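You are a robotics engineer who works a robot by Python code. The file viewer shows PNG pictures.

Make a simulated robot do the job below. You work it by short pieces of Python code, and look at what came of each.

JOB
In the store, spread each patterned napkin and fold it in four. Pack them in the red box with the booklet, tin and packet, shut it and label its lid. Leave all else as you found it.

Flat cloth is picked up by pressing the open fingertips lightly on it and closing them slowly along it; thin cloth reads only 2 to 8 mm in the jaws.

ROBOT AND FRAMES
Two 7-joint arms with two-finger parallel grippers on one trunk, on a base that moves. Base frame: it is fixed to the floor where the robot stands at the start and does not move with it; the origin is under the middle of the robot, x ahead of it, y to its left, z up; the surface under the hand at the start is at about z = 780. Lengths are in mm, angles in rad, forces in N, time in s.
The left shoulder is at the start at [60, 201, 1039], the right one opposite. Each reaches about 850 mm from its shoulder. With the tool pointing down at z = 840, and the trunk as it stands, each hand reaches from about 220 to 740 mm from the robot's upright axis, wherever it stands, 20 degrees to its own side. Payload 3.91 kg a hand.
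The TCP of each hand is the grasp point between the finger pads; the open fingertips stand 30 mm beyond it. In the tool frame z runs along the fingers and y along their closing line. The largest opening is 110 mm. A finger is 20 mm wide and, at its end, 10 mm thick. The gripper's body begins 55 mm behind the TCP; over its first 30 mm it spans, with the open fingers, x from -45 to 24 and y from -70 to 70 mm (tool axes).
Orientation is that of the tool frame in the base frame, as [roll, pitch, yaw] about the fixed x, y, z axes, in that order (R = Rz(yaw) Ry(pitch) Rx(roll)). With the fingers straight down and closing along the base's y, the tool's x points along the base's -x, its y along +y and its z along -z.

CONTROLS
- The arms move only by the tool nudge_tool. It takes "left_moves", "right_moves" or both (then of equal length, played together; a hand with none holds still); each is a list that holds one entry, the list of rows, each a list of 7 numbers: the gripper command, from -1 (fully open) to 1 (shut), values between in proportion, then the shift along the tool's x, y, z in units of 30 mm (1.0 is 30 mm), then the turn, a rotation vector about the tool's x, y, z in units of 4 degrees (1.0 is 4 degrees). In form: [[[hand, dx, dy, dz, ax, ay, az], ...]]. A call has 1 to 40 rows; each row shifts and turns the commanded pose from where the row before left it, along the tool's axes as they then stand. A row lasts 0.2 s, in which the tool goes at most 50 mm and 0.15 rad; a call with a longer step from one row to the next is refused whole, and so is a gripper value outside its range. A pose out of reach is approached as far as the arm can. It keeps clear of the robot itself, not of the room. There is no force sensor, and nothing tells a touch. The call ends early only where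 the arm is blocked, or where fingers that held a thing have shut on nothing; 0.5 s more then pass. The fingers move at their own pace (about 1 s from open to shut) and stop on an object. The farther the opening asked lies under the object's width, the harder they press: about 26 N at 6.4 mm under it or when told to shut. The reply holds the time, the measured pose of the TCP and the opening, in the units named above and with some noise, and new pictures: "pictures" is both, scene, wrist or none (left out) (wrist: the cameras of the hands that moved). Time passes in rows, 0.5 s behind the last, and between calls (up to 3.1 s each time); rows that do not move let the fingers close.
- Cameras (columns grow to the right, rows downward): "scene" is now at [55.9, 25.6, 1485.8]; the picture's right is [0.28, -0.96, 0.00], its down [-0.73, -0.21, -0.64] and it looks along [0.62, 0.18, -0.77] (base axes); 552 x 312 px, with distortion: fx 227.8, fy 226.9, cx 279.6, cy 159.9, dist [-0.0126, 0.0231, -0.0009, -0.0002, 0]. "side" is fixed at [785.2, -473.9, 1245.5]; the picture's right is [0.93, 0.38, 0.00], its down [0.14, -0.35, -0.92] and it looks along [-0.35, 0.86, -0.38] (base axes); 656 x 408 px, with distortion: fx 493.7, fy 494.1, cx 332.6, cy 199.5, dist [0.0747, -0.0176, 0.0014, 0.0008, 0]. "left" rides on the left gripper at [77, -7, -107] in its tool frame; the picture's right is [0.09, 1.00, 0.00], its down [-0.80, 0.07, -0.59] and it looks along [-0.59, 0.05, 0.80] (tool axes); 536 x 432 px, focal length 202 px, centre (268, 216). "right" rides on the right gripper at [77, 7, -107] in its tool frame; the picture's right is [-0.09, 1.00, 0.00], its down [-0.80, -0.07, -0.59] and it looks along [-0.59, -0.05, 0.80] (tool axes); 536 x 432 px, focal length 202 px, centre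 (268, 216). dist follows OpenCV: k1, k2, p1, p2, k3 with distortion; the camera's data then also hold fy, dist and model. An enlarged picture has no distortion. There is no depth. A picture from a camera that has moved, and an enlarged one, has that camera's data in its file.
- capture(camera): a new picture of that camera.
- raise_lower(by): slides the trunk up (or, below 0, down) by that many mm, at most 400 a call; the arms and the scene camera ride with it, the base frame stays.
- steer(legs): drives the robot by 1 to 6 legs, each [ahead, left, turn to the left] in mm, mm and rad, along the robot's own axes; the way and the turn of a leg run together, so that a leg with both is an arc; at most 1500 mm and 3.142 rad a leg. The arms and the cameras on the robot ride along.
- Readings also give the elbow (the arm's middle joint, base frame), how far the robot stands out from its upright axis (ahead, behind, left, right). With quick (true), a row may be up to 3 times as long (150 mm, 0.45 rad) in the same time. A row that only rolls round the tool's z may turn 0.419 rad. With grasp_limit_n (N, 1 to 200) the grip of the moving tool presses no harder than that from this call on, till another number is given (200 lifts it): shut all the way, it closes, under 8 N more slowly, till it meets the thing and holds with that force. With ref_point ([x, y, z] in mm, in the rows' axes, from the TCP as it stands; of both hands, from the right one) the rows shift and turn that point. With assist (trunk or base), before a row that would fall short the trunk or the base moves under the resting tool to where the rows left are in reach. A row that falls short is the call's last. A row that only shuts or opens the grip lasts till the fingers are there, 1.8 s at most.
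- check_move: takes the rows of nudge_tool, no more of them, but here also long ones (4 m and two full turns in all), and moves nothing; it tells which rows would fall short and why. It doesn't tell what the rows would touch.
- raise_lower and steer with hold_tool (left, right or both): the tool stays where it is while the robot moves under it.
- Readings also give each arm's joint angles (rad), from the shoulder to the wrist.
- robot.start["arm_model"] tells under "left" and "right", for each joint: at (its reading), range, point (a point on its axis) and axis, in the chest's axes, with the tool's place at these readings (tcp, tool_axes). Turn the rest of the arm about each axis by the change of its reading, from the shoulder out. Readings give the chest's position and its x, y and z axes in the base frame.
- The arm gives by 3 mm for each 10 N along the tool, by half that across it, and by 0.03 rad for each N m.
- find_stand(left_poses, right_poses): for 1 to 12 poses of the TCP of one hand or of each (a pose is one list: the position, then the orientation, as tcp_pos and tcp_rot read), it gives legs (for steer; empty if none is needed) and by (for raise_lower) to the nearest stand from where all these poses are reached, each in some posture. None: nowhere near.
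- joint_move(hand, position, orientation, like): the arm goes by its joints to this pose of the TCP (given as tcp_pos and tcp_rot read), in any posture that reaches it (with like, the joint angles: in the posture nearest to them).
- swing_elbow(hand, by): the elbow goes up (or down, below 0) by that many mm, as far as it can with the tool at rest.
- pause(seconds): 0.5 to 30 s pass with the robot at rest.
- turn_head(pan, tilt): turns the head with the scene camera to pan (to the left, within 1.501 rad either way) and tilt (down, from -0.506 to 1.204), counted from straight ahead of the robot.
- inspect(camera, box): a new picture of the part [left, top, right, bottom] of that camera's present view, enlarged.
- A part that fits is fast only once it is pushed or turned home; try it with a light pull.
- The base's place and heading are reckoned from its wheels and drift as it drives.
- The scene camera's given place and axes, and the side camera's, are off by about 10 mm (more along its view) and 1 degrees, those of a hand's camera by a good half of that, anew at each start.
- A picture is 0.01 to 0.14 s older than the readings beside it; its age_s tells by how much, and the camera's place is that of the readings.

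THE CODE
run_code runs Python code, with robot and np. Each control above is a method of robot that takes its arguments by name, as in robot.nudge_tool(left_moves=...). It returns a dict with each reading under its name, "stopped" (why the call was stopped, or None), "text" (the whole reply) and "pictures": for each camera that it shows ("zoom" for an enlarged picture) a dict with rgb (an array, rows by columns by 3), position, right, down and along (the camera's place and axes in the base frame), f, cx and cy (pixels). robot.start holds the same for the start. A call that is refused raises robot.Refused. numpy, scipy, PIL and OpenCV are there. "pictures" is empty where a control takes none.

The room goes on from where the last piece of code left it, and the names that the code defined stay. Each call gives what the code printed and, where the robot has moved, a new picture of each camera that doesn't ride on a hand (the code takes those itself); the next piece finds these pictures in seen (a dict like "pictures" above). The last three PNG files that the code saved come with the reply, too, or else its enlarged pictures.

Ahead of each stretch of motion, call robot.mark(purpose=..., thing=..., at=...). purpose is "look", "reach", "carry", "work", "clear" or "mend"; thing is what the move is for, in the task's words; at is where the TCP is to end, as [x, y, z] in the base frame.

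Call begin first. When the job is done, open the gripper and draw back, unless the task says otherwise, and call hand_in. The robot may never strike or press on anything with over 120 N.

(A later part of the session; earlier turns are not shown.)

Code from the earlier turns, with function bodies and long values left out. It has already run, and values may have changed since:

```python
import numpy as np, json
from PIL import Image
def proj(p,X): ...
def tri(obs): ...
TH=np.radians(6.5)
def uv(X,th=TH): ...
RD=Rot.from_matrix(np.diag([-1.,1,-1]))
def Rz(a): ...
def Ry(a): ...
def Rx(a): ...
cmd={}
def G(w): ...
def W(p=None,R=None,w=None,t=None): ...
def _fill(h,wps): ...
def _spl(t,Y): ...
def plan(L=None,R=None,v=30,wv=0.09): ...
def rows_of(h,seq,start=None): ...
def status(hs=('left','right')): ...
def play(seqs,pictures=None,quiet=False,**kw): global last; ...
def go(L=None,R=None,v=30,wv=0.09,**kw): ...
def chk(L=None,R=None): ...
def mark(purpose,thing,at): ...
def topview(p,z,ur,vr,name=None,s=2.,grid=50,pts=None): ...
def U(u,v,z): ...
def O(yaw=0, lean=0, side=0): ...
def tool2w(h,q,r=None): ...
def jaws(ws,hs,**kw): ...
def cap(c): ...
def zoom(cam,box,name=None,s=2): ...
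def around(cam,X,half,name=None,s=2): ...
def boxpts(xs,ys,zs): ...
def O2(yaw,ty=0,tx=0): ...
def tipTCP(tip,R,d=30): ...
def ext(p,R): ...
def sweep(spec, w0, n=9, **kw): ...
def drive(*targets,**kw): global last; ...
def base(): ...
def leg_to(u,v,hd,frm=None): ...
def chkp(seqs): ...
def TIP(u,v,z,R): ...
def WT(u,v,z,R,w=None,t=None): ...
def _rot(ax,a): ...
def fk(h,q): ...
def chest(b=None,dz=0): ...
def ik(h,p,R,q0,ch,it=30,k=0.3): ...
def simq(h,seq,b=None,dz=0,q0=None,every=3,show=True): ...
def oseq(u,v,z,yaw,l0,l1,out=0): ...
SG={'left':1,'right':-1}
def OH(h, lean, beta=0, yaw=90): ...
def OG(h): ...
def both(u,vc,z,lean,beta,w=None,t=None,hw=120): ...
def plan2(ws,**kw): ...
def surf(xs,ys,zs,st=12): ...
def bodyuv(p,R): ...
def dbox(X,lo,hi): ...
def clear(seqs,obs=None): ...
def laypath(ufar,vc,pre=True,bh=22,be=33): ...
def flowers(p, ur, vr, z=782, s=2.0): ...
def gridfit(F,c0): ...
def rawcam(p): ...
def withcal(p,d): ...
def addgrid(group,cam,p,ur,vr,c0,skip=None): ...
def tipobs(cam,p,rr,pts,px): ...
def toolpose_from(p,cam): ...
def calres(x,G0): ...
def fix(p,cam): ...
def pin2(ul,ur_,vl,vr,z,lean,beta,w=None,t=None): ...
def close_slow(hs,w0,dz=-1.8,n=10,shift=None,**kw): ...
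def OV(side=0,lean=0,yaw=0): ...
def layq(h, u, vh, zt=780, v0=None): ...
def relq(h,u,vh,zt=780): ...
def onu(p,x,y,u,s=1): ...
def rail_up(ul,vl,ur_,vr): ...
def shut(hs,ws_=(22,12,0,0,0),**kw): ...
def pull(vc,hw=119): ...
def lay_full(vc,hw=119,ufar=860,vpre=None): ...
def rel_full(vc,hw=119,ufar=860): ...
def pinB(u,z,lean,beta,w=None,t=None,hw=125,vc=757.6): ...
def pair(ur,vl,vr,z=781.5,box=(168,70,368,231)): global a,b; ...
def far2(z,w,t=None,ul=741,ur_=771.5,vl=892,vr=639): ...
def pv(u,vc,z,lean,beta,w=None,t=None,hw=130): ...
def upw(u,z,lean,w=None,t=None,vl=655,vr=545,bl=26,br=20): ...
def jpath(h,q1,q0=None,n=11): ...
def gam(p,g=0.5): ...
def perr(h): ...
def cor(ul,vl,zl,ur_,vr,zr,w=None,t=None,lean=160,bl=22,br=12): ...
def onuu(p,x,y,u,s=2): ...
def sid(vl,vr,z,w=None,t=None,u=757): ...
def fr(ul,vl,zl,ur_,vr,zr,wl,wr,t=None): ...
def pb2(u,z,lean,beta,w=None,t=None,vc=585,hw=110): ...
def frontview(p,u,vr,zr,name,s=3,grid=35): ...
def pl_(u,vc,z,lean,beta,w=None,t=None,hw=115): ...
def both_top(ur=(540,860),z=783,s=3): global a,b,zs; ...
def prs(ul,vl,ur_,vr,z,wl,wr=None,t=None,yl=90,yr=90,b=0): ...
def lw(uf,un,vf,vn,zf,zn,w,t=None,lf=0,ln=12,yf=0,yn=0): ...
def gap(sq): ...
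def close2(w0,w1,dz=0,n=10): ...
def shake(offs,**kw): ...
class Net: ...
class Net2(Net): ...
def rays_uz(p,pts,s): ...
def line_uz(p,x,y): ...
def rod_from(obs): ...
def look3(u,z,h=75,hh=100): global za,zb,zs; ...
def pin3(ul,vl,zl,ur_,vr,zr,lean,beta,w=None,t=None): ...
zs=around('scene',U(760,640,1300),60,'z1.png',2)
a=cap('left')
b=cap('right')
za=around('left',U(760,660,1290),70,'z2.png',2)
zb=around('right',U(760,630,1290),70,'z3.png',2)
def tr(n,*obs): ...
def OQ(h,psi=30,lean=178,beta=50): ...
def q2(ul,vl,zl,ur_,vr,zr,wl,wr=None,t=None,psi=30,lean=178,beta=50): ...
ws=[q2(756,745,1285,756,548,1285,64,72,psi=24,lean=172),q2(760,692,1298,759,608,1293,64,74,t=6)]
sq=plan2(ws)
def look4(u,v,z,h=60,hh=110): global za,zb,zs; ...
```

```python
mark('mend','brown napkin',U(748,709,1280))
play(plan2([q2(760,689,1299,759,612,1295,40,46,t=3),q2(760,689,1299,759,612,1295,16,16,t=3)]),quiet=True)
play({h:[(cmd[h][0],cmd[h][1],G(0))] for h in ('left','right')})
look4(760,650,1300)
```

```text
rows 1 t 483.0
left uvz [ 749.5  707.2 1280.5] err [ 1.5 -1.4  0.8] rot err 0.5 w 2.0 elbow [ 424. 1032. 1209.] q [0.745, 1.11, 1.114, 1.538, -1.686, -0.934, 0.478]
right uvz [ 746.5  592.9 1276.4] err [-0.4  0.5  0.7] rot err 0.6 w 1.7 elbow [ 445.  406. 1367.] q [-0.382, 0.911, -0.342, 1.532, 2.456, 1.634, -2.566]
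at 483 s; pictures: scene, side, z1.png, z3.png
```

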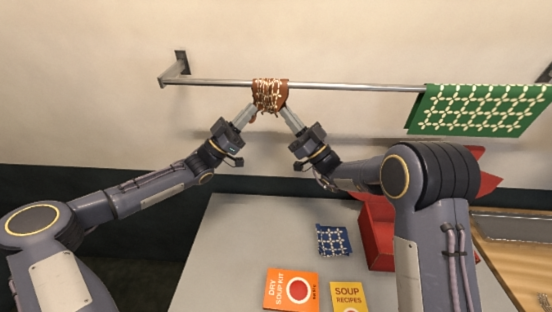

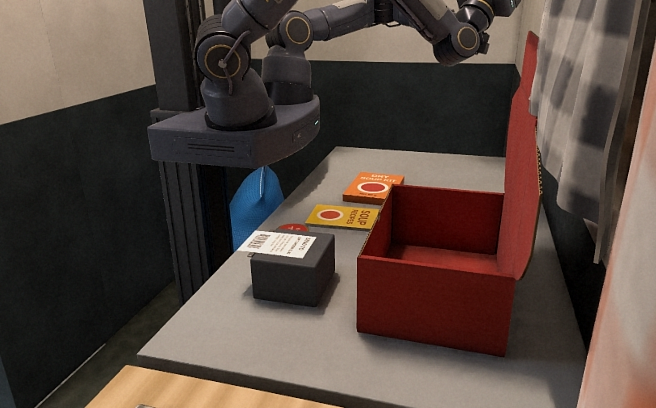

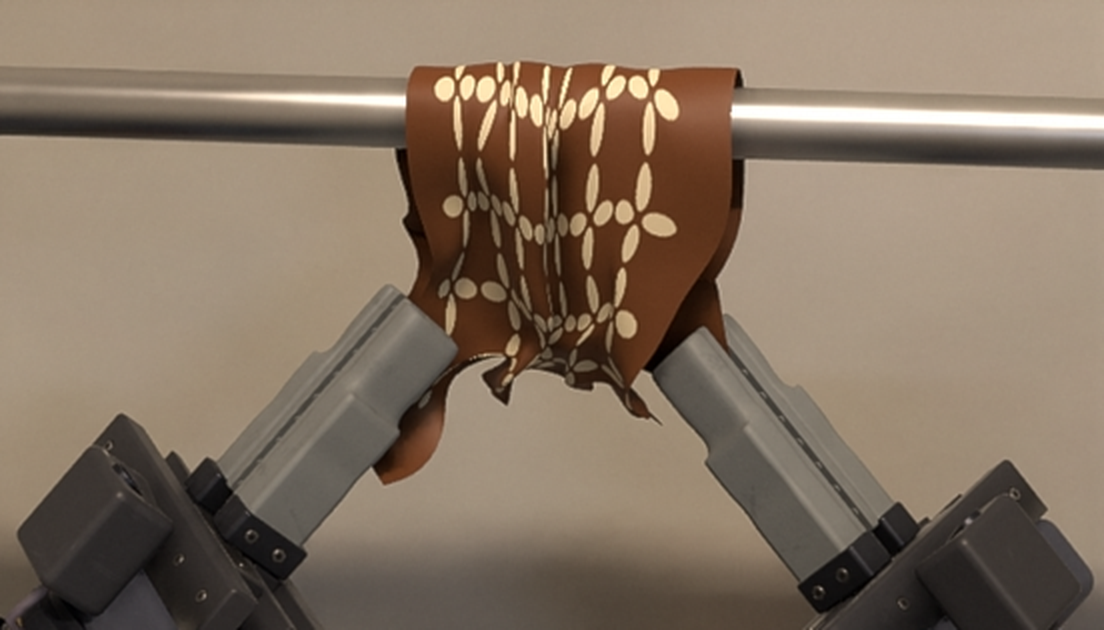

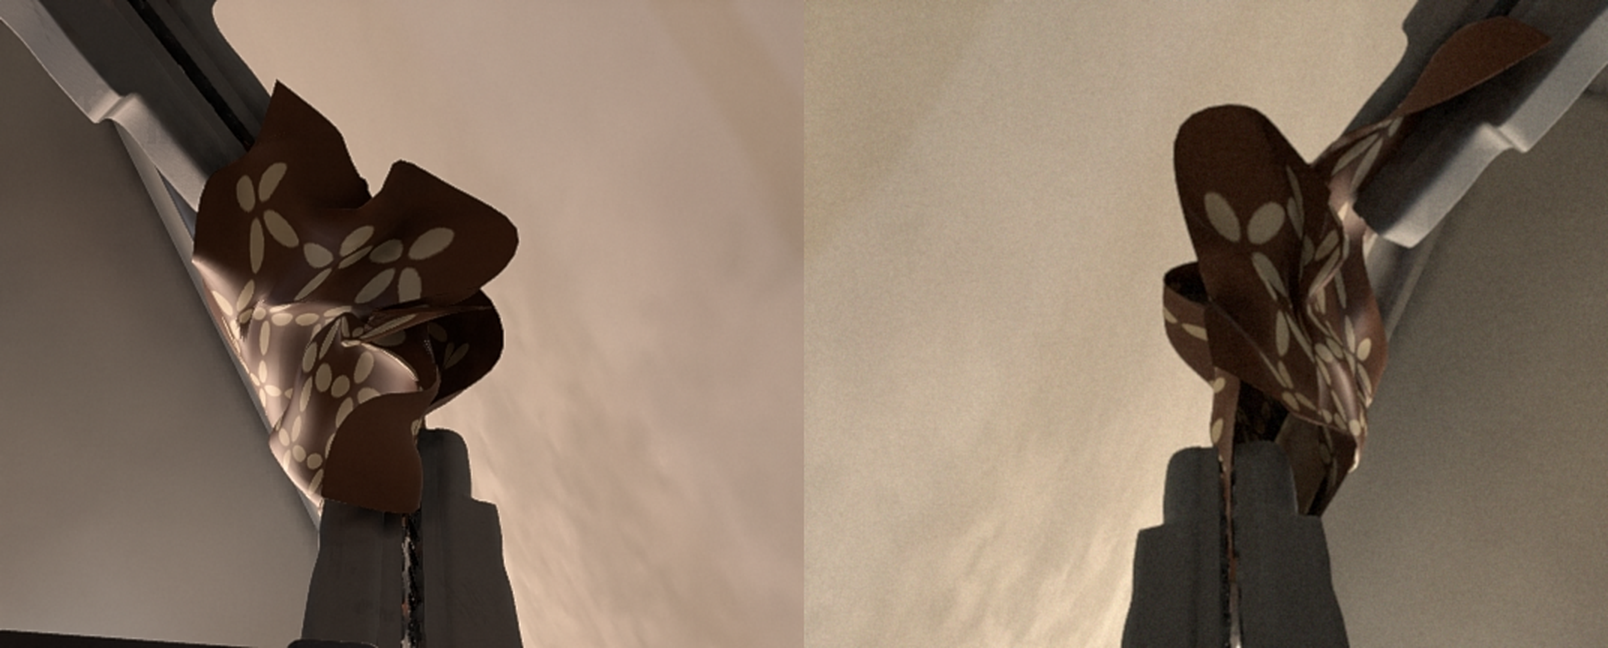

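```python
def L3(x,y): return (za,x/1.5*2,y/1.5*2)
def R3(x,y): return (zb,(x-804)/1.5*2,y/1.5*2)
tr('corner',(zs,658,420),L3(277,80)); tr('r1c1',(zs,620,385),L3(257,210)); tr('r1c2',(zs,612,315),L3(235,320)); tr('bulge',L3(193,258),R3(1357,467)); tr('r1c3',(zs,637,218),L3(255,375))
print(onuu(zs,652,362,730),onuu(zs,700,275,735),onuu(zs,725,215,740))
```

```text
corner [ 764.   620.  1264.6] [1.5, 1.5]
r1c1 [ 753.3  630.6 1282.4] [1.2, 1.2]
r1c2 [ 742.8  633.  1311. ] [0.2, 0.2]
bulge [ 737.6  627.5 1292.3] [0.3, 0.3]
r1c3 [ 744.8  629.1 1340.2] [3.6, 3.6]
[ 730.   621.2 1303.9] [ 735.   608.8 1327.3] [ 740.   602.6 1342. ]
at 483 s; pictures: none, as the robot has not moved
```

```python
wr=[WT(759,612,1295,OQ('right',30),20,t=3),WT(750,578,1284,OQ('right',35),50,t=3),WT(742,588,1288,OQ('right',40),84,t=3),WT(753,620,1297,OQ('right',41),80,t=5)]
sq=plan(R=wr); t=chkp(sq)
if 'every row' in t:
    mark('mend','brown napkin',U(738,602,1278)); play(sq); look4(760,650,1300)
```

```text
14 rows: every row is in reach
rows 14 t 487.3
right uvz [ 737.   603.6 1278.4] err [-0.5  0.5  0.7] rot err 0.5 w 80.4 elbow [ 430.  418. 1381.] q [-0.459, 0.878, -0.323, 1.651, 2.641, 1.595, -2.777]
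at 487 s; pictures: scene, side, z1.png, z3.png
```

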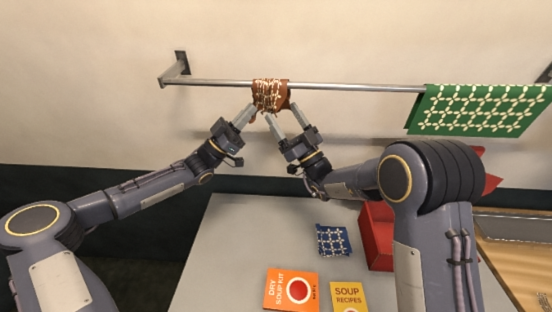

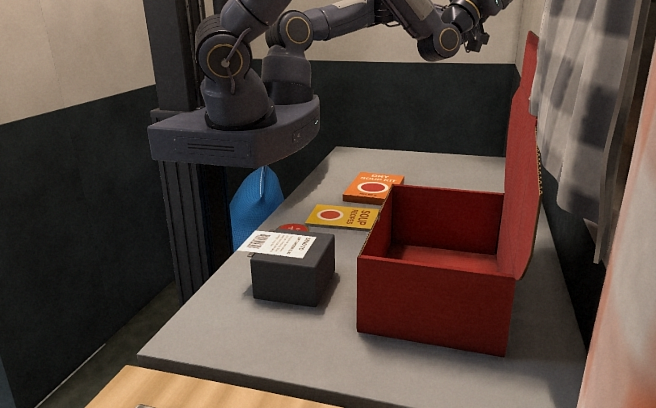

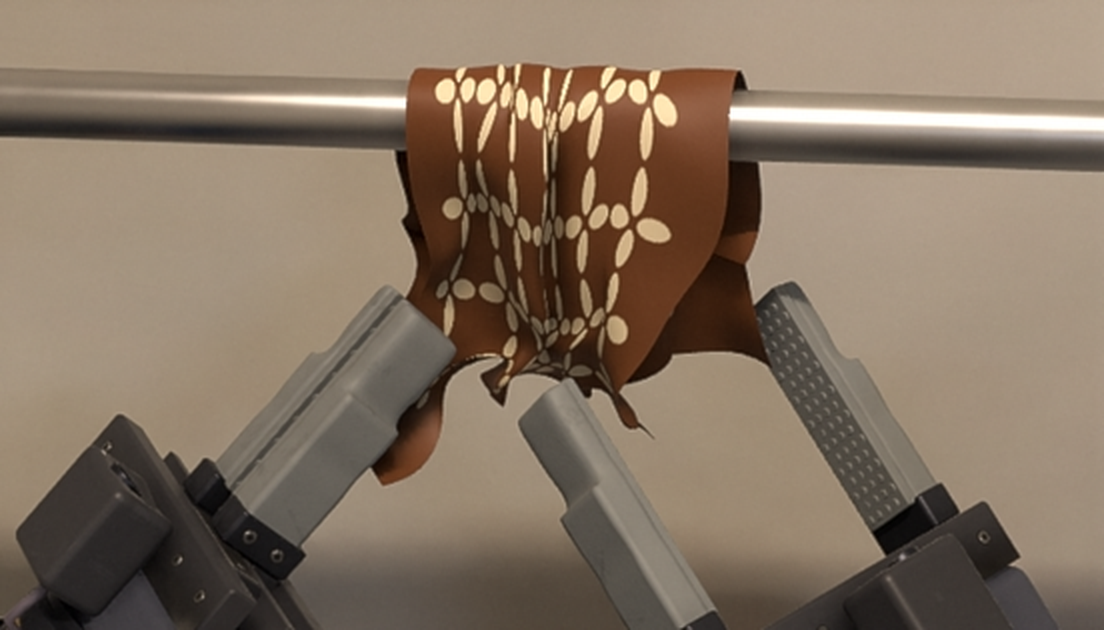

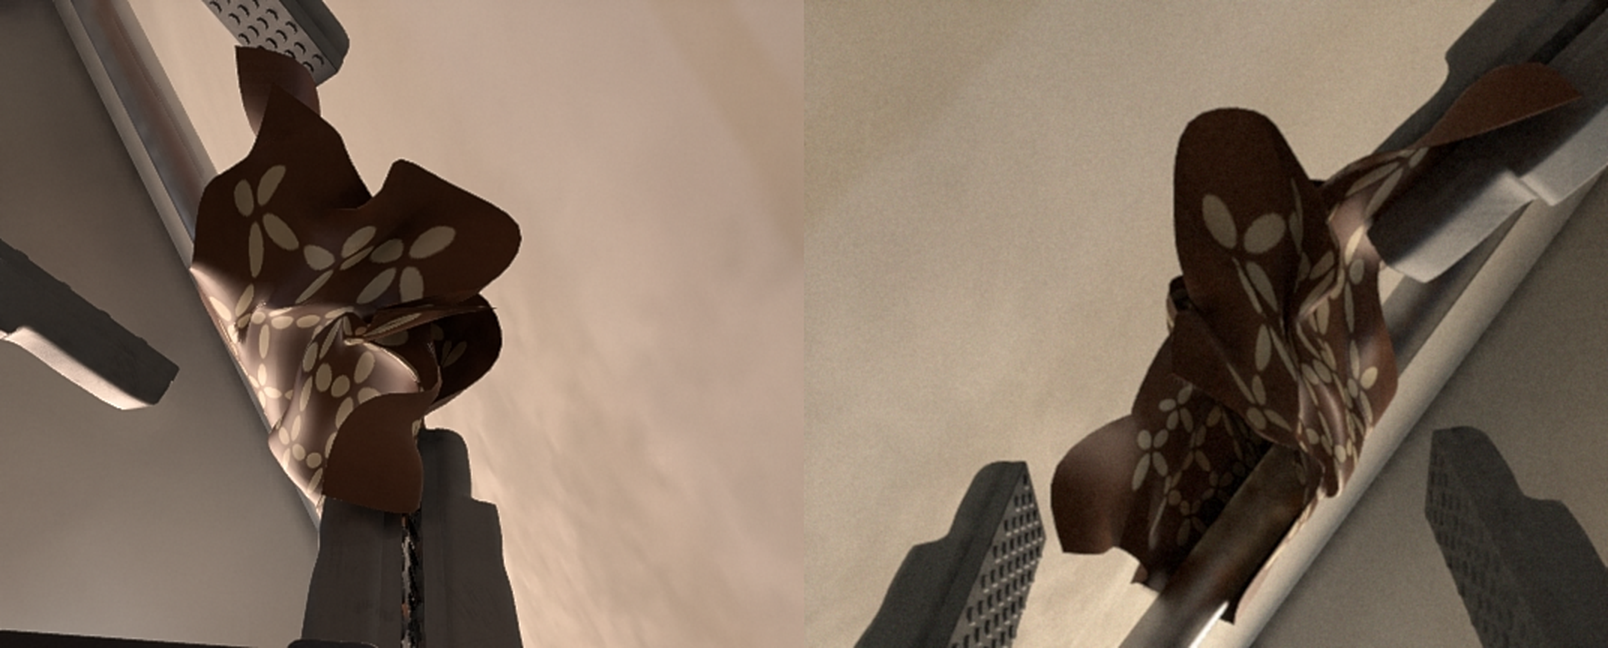

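```python
mark('mend','brown napkin',U(740,604,1279))
Rq=OQ('right',41)
go(R=[WT(754,622,1298,Rq,46,t=3),WT(755,621,1298,Rq,16,t=3)],quiet=True)
play({'right':[(cmd['right'][0],cmd['right'][1],G(0))]})
look4(760,650,1300)
```

```text
rows 1 t 491.3
right uvz [ 738.8  604.  1280. ] err [-0.6 -0.1  1.3] rot err 0.5 w 2.0 elbow [ 430.  418. 1382.] q [-0.459, 0.876, -0.325, 1.642, 2.637, 1.585, -2.773]
at 491 s; pictures: scene, side, z1.png, z3.png
```

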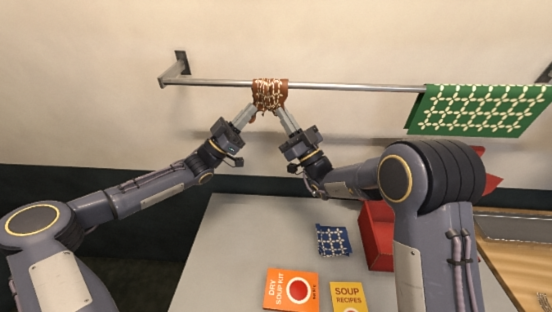

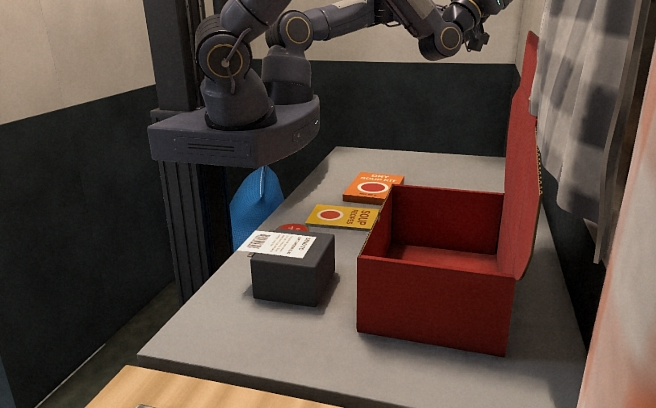

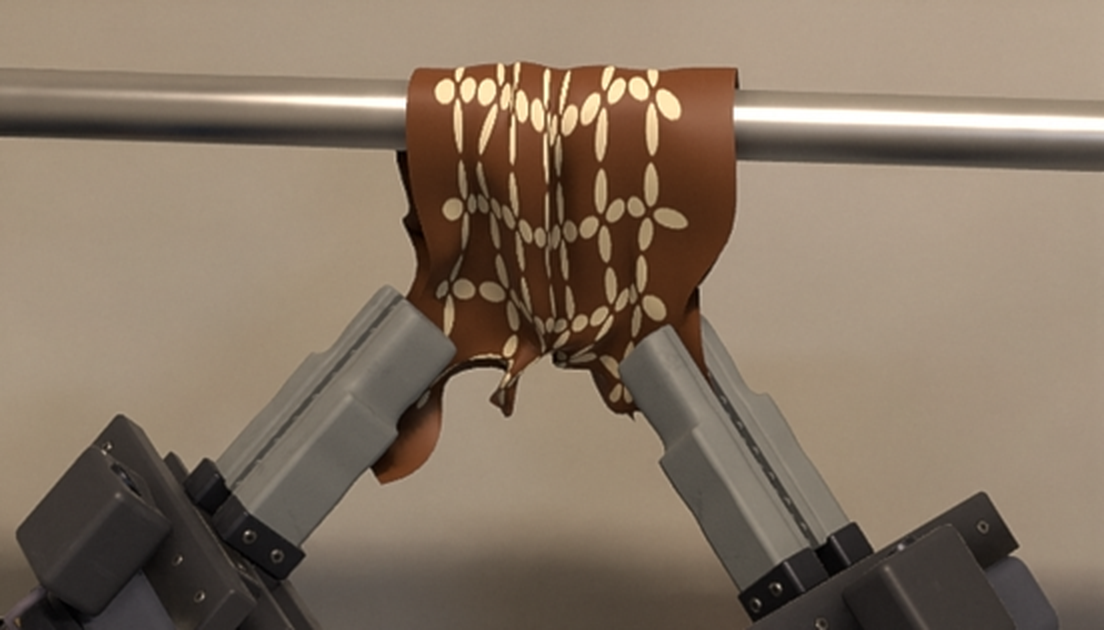

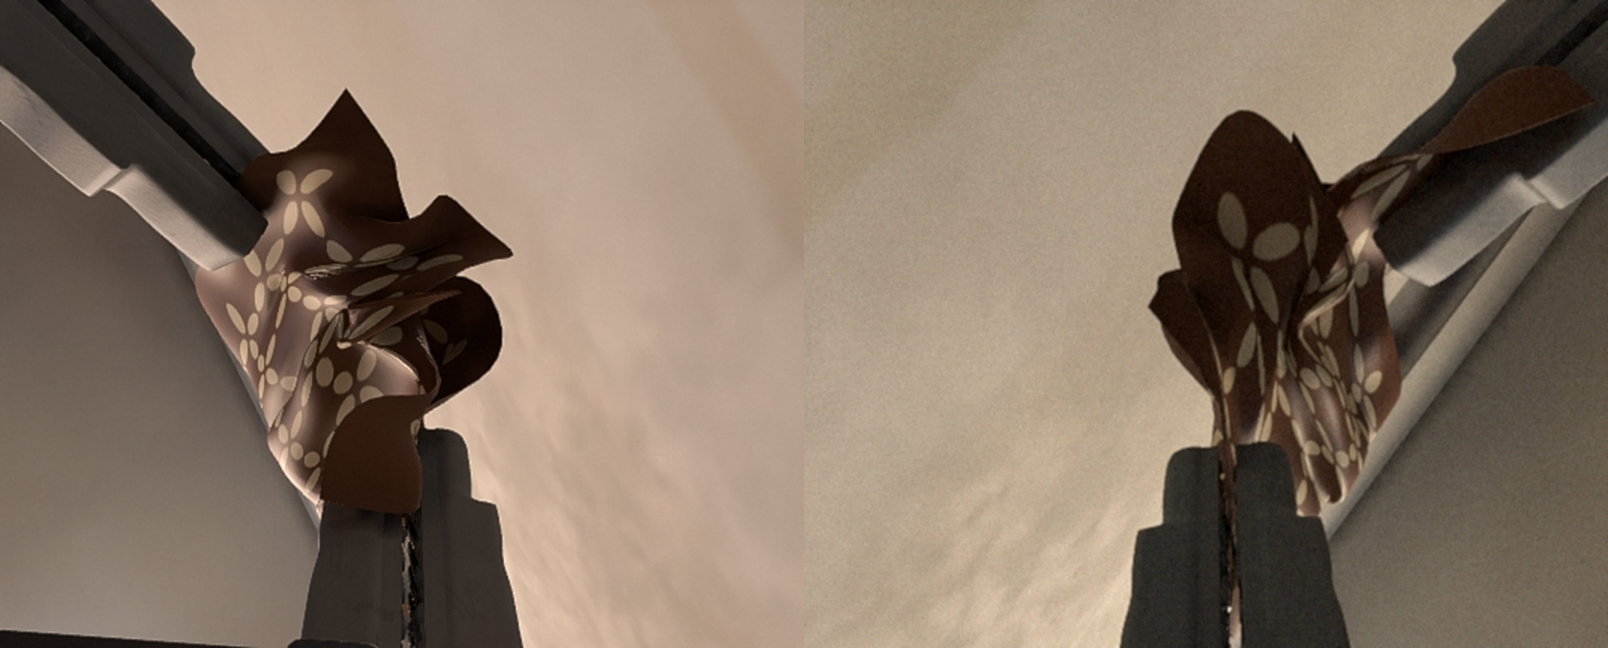

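```python
def q3(vl,zl,vr,zr,t=None,pl=22,pr=26,u=759):
    return {'left':WT(u,vl,zl,OQ('left',pl),0,t),'right':WT(u,vr,zr,OQ('right',pr),0,t)}
sq=plan2([q3(695,1287,612,1286,t=6,pl=27,pr=34),q3(712,1281,592,1280,t=10)]); t=chkp(sq); clear(sq)
if 'every row' in t:
    mark('mend','brown napkin',U(750,733,1262)); play(sq); look4(760,650,1300)
```

```text
16 rows: every row is in reach
  left clearance {}
  right clearance {}
rows 16 t 495.0
left uvz [ 751.6  732.3 1264.1] err [ 1.9 -0.7  2.4] rot err 0.1 w 2.0 elbow [ 425. 1030. 1208.] q [0.74, 1.117, 1.028, 1.415, -1.843, -1.1, 0.731]
right uvz [ 748.4  572.1 1262.9] err [0.  0.4 2.2] rot err 0.3 w 2.0 elbow [ 457.  397. 1355.] q [-0.321, 0.942, -0.356, 1.491, 2.381, 1.705, -2.492]
at 495 s; pictures: scene, side, z1.png, z3.png
```

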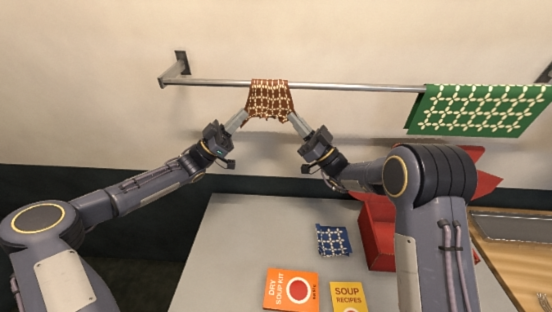

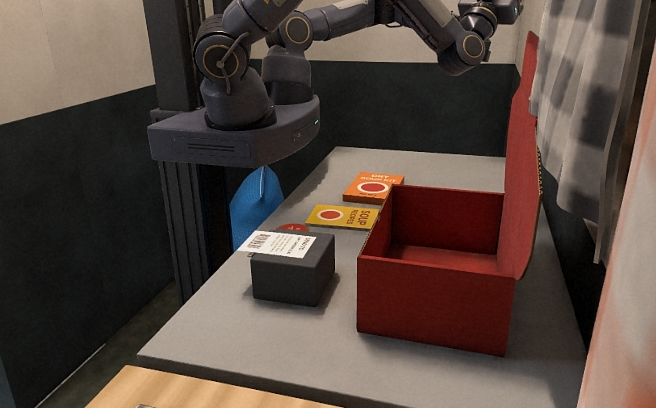

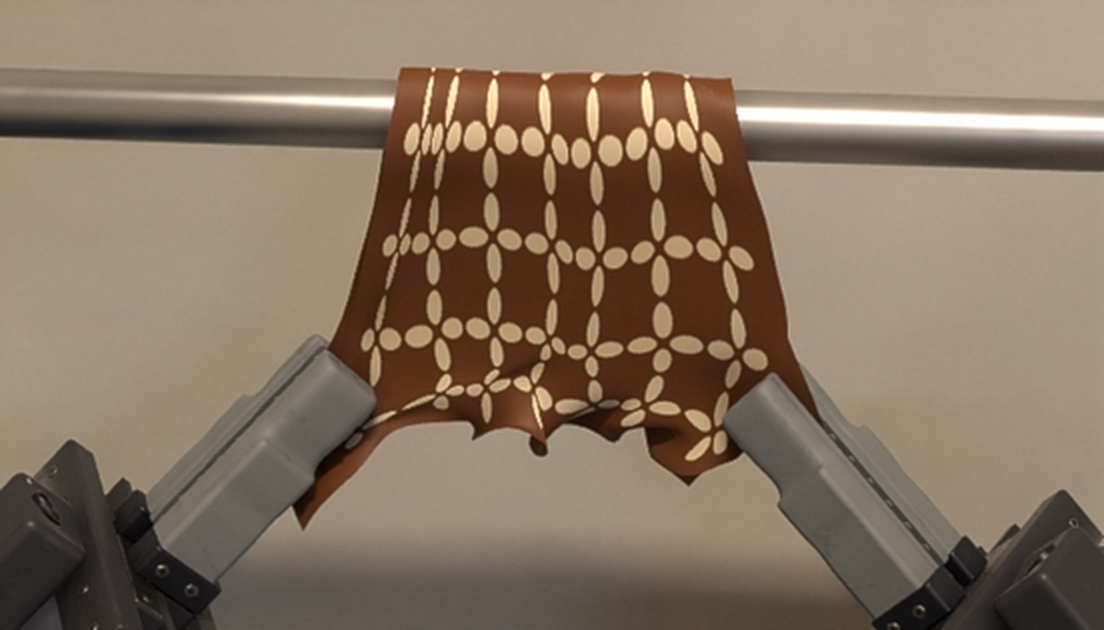

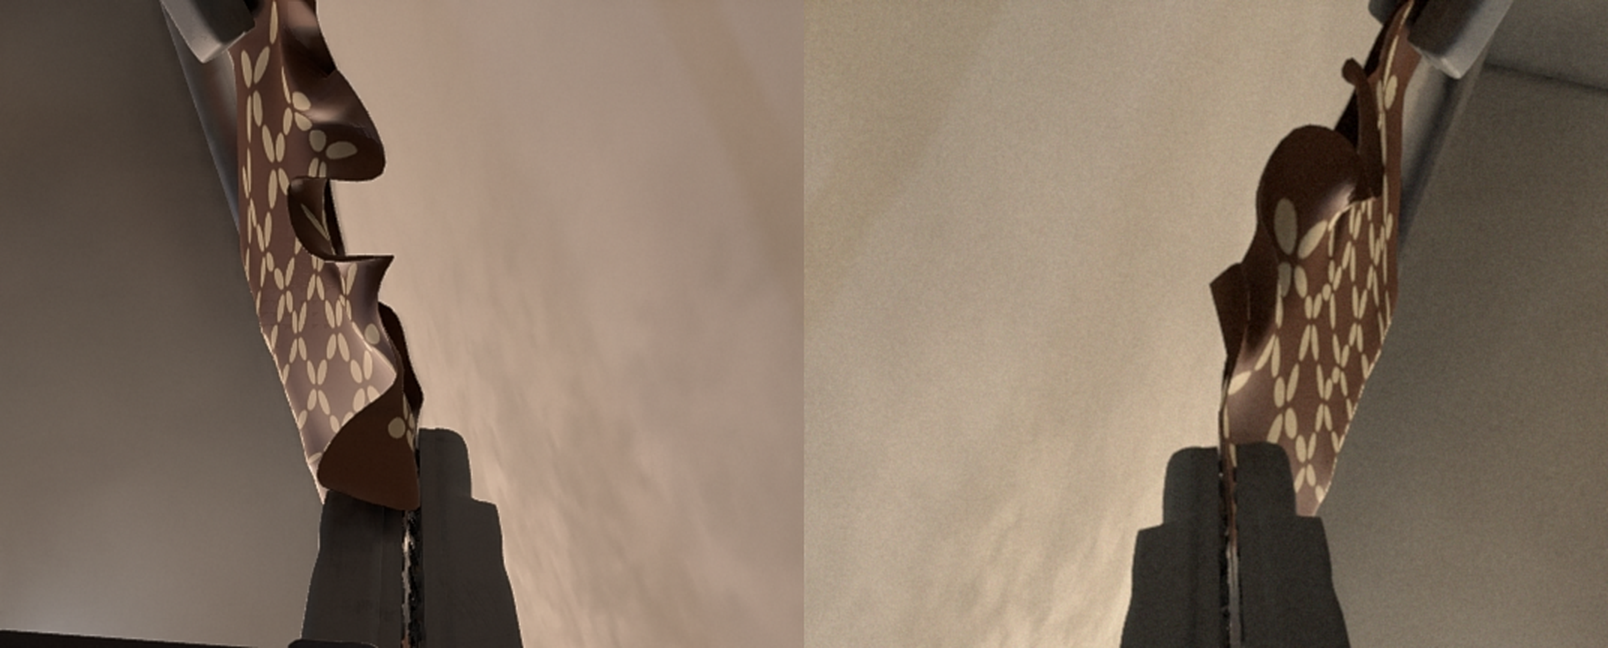

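```python
sq=plan2([q3(738,1283,566,1282,t=14,pl=18,pr=20)]); t=chkp(sq); clear(sq)
if 'every row' in t:
    mark('mend','brown napkin',U(751,760,1264)); play(sq); look4(760,650,1300,66)
```

```text
14 rows: every row is in reach
  left clearance {}
  right clearance {'wingL': (34, 13)}
rows 14 t 497.9
left uvz [ 752.4  757.9 1265.9] err [ 1.2 -1.8  2.2] rot err 0.3 w 2.0 elbow [ 422. 1032. 1210.] q [0.749, 1.108, 1.005, 1.328, -1.922, -1.196, 0.892]
right uvz [ 750.3  545.5 1264.4] err [-0.2  0.8  1.7] rot err 0.2 w 2.0 elbow [ 463.  381. 1348.] q [-0.255, 0.946, -0.365, 1.426, 2.292, 1.765, -2.368]
at 498 s; pictures: scene, side, z1.png, z3.png
```

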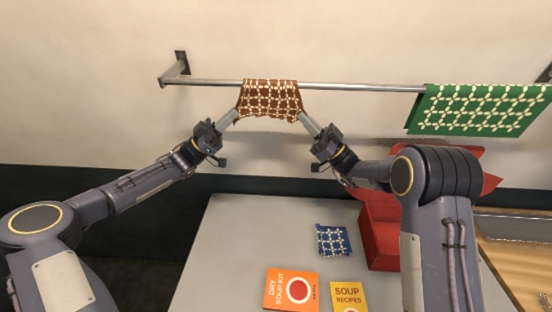

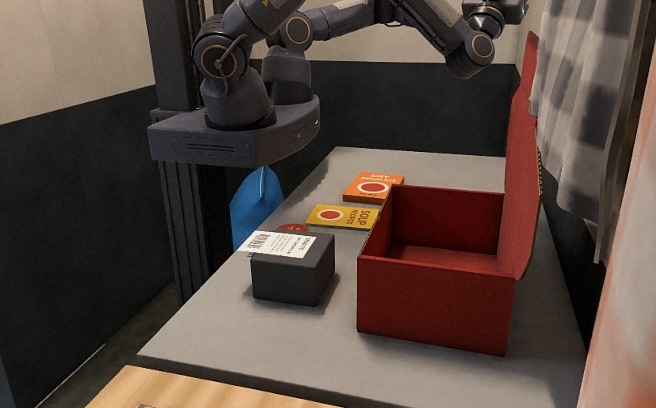

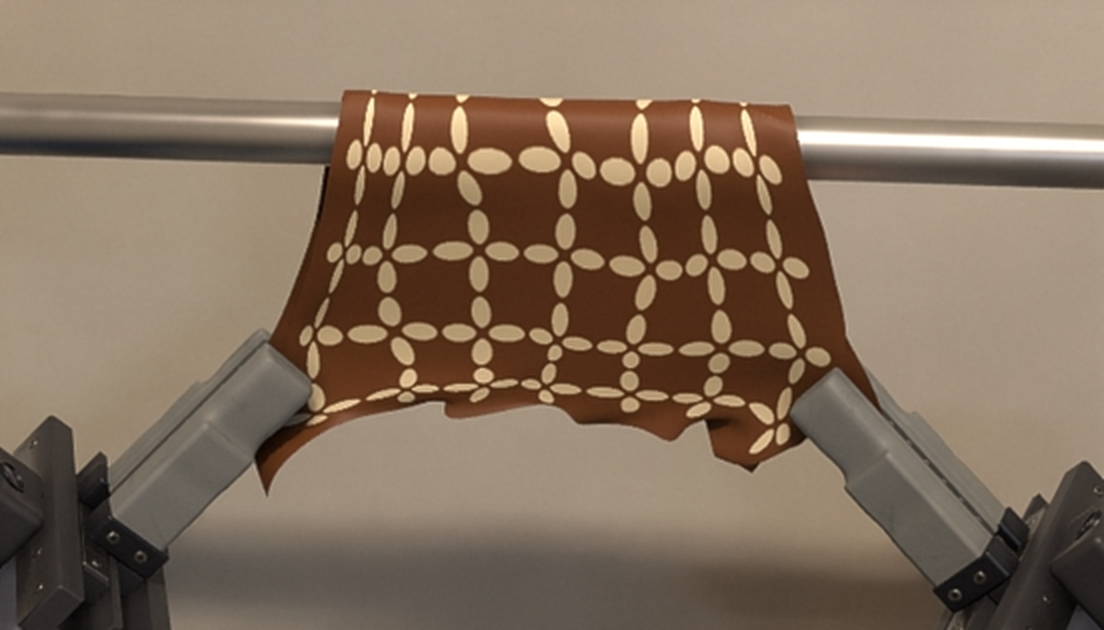

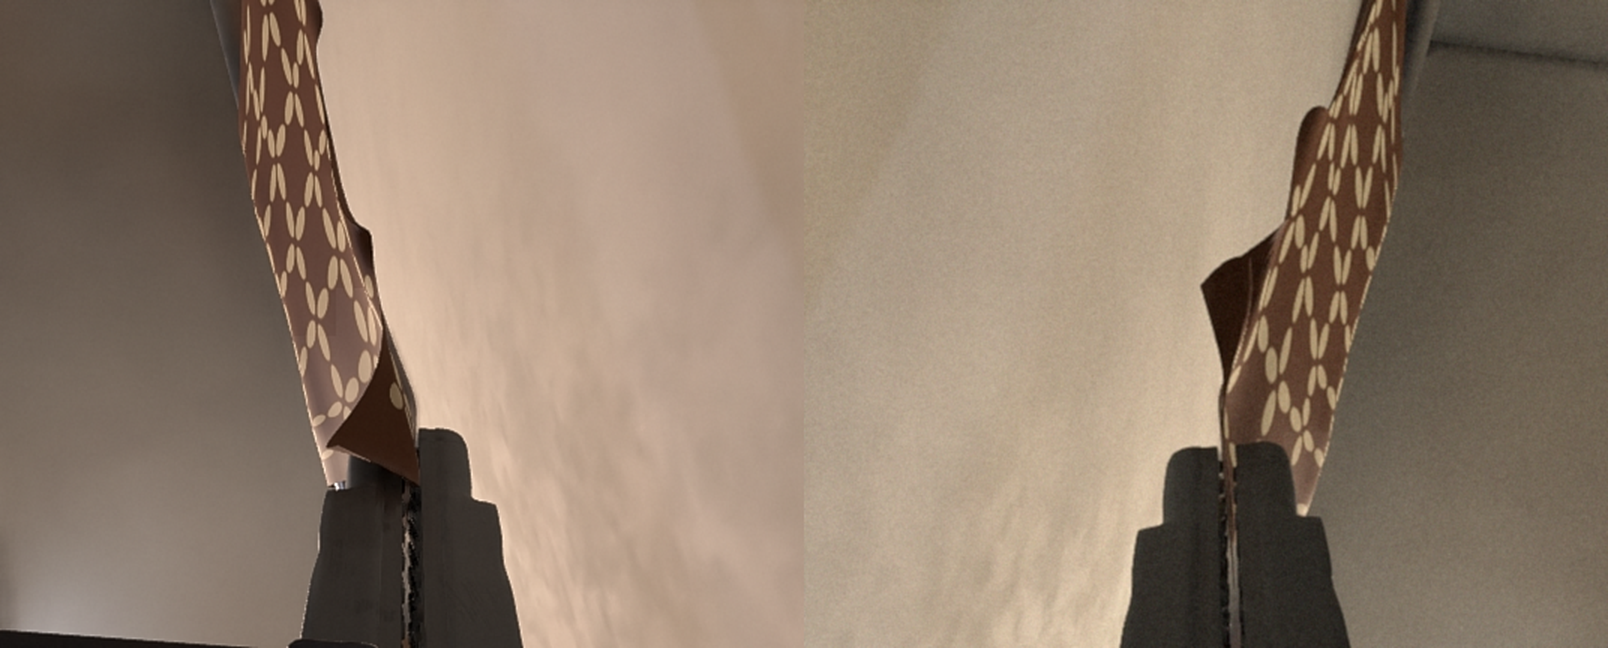

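```python
sq=plan2([q3(780,1282,560,1281,t=18,pl=14,pr=20)]); t=chkp(sq); clear(sq)
if 'every row' in t:
    mark('mend','brown napkin',U(753,802,1263)); play(sq); look4(760,670,1300,72)
```

```text
18 rows: every row is in reach
  left clearance {}
  right clearance {'wingL': (33, 7)}
rows 18 t 501.6
left uvz [ 754.   797.2 1266.8] err [ 1.2 -5.   4.1] rot err 0.2 w 2.0 elbow [ 420. 1034. 1210.] q [0.761, 1.105, 0.967, 1.21, -1.972, -1.326, 1.052]
right uvz [ 750.4  540.2 1264.8] err [-0.1  1.6  3.1] rot err 0.2 w 2.0 elbow [ 463.  378. 1347.] q [-0.244, 0.946, -0.367, 1.421, 2.285, 1.772, -2.36]
at 502 s; pictures: scene, side, z1.png, z3.png
```

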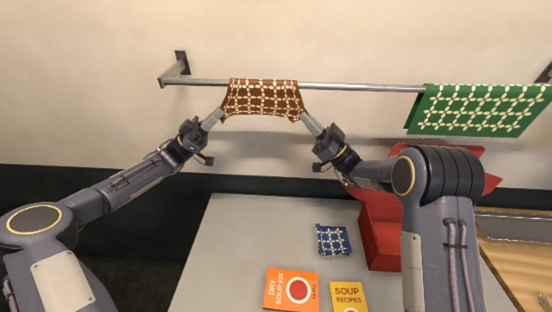

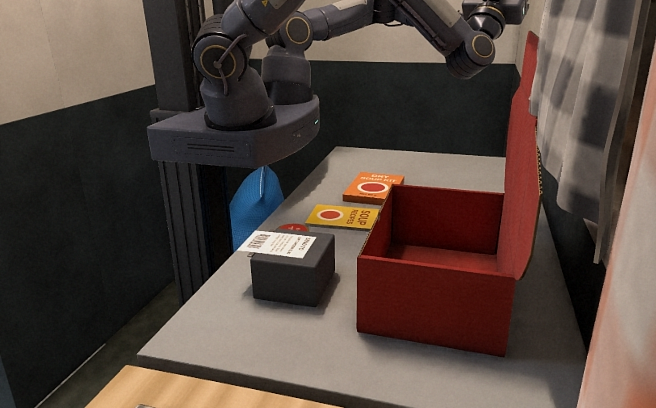

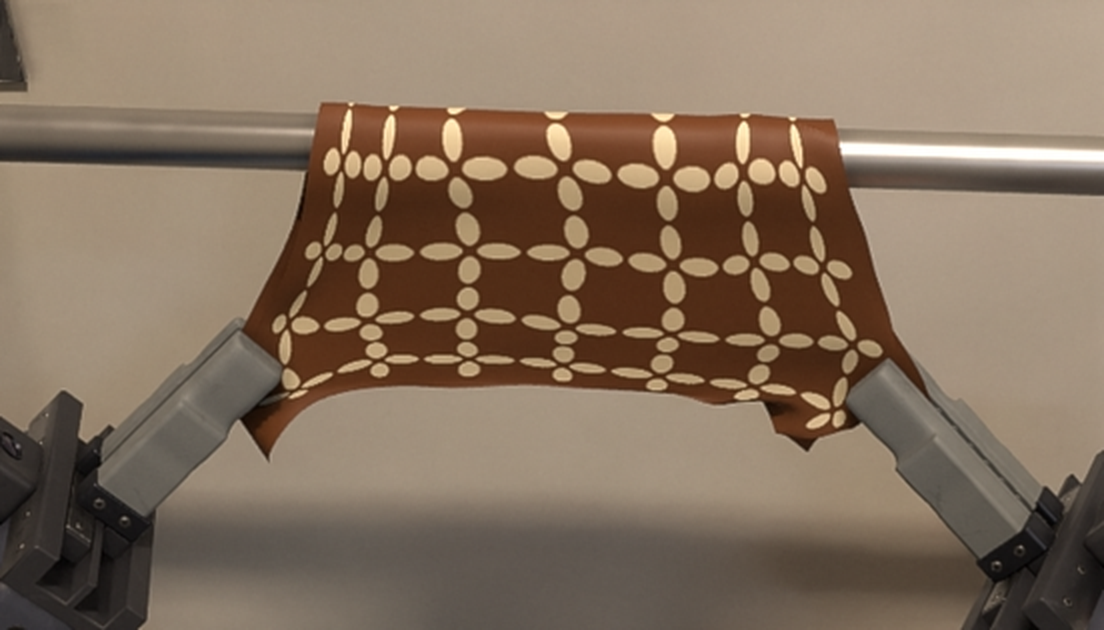

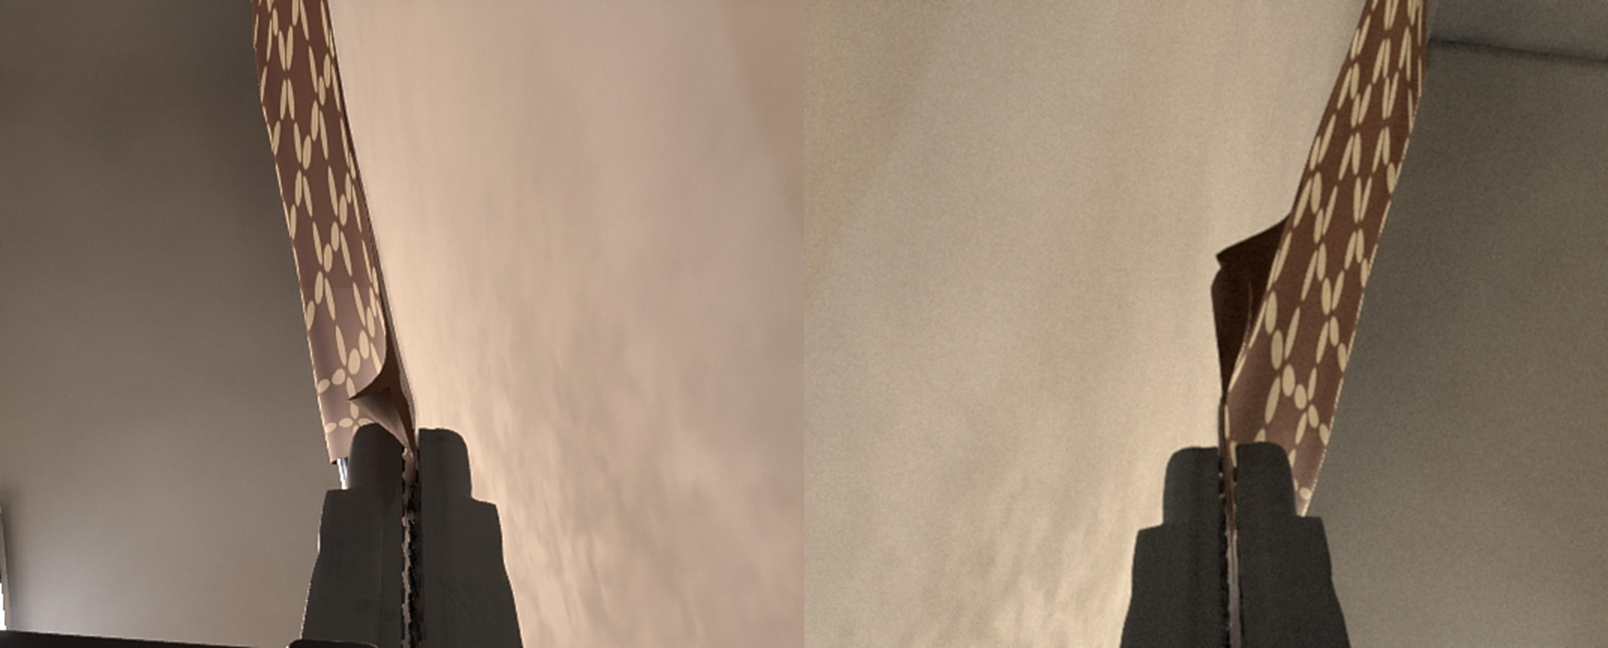

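```python
sq=plan2([q3(764,1290,564,1288,t=10,pl=14,pr=20)]); t=chkp(sq)
if 'every row' in t:
    mark('mend','brown napkin',U(753,786,1271)); play(sq); look4(760,670,1300,72)
```

```text
10 rows: every row is in reach
rows 10 t 503.8
left uvz [ 754.9  785.3 1272. ] err [ 2.1 -0.8  1.3] rot err 0.2 w 2.0 elbow [ 421. 1033. 1211.] q [0.752, 1.101, 0.99, 1.23, -1.972, -1.29, 1.045]
right uvz [ 751.3  542.7 1270. ] err [0.8 0.1 1.3] rot err 0.2 w 2.0 elbow [ 460.  378. 1351.] q [-0.251, 0.932, -0.365, 1.424, 2.286, 1.756, -2.354]
at 504 s; pictures: scene, side, z1.png, z3.png
```

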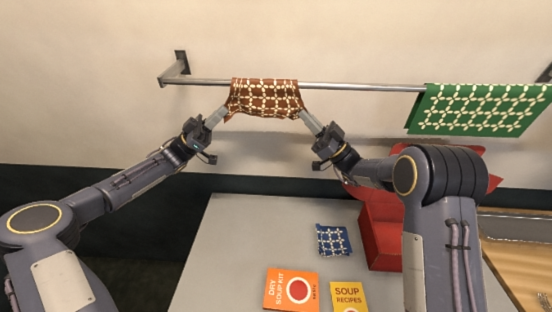

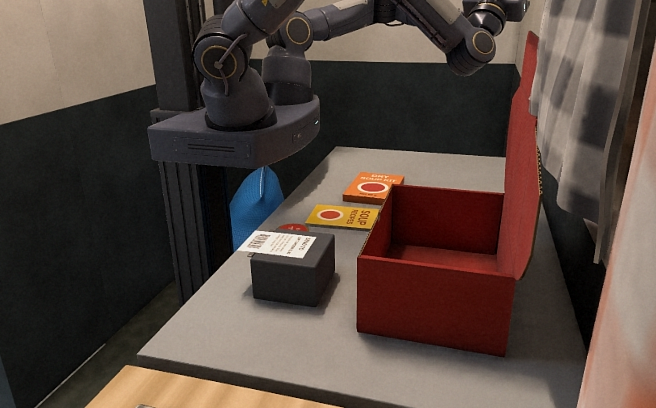

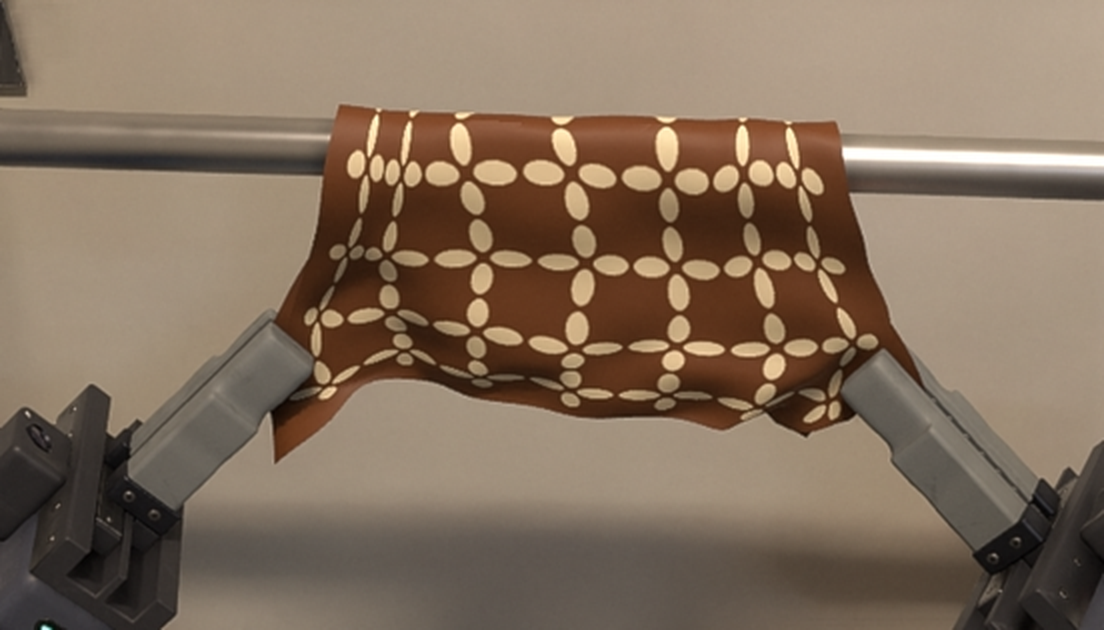

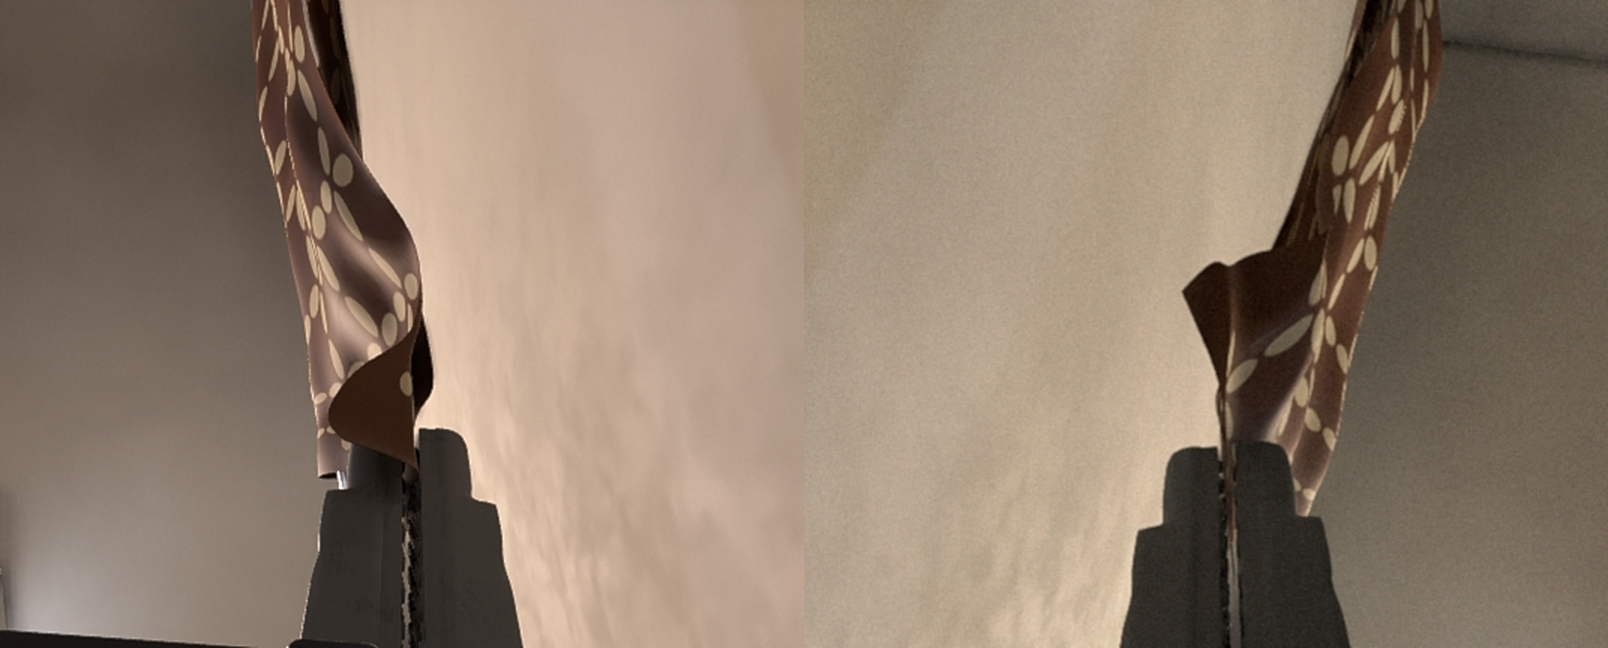

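```python
ZR,UR=1358.,759.
def q4(vl,rl,vr,rr,phi=0,t=None,pl=14,pr=22):
    s_,c_=np.sin(np.radians(phi)),np.cos(np.radians(phi))
    return {'left':WT(UR+rl*s_,vl,ZR-rl*c_,OQ('left',pl,178+0.3*phi),0,t),'right':WT(UR+rr*s_,vr,ZR-rr*c_,OQ('right',pr,178+0.3*phi),0,t)}
def tops(show=True):
    global zs
    zs=around('scene',U(760,(uv(cmd['left'][0])[1]+uv(cmd['right'][0])[1])/2,1300),78,'z1.png' if show else None,2)
    vv=np.arange(450,900,1.); P=proj(zs,np.array([U(749,v,1362) for v in vv])); im=np.array(zs['rgb']).astype(float); out=[]
    for v,(x,y) in zip(vv,P):
        if 0<=x<im.shape[1]-1:
            c=im[int(round(y)),int(round(x))]
            if c[0]>1.45*c[1] and c[0]>45: out.append(v)
    return max(out),min(out)
print(tops(False))
def sawpath(vl,rl,vr,rr,n=1,amp=-50,v1=None):
    ws=[]
    for k in range(n):
        for f in (0.33,0.67,1,0.67,0.33,0): ws.append(q4(vl,rl,vr,rr,amp*f+4*(1-f),t=2))
    return ws
ws=[q4(771,73,562,74,t=4)]+sawpath(772,74,561,75,2)
sq=plan2(ws); t=chkp(sq); clear(sq)
if 'every row' in t:
    mark('mend','brown napkin',U(758,793,1265)); play(sq); print(tops())
```

```text
(np.float64(738.0), np.float64(577.0))
28 rows: every row is in reach
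  left clearance {}
  right clearance {'wingL': (32, 15)}
rows 28 t 510.3
left uvz [ 759.6  792.3 1266.8] err [ 1.2 -1.9  1.9] rot err 0.2 w 2.0 elbow [ 426. 1029. 1208.] q [0.735, 1.119, 0.963, 1.175, -1.986, -1.332, 1.054]
right uvz [ 754.6  540.5 1265.6] err [-0.7  0.8  1.7] rot err 0.3 w 2.0 elbow [ 463.  380. 1348.] q [-0.248, 0.948, -0.372, 1.415, 2.299, 1.759, -2.388]
(np.float64(746.0), np.float64(573.0))
at 510 s; pictures: scene, side, z1.png
```

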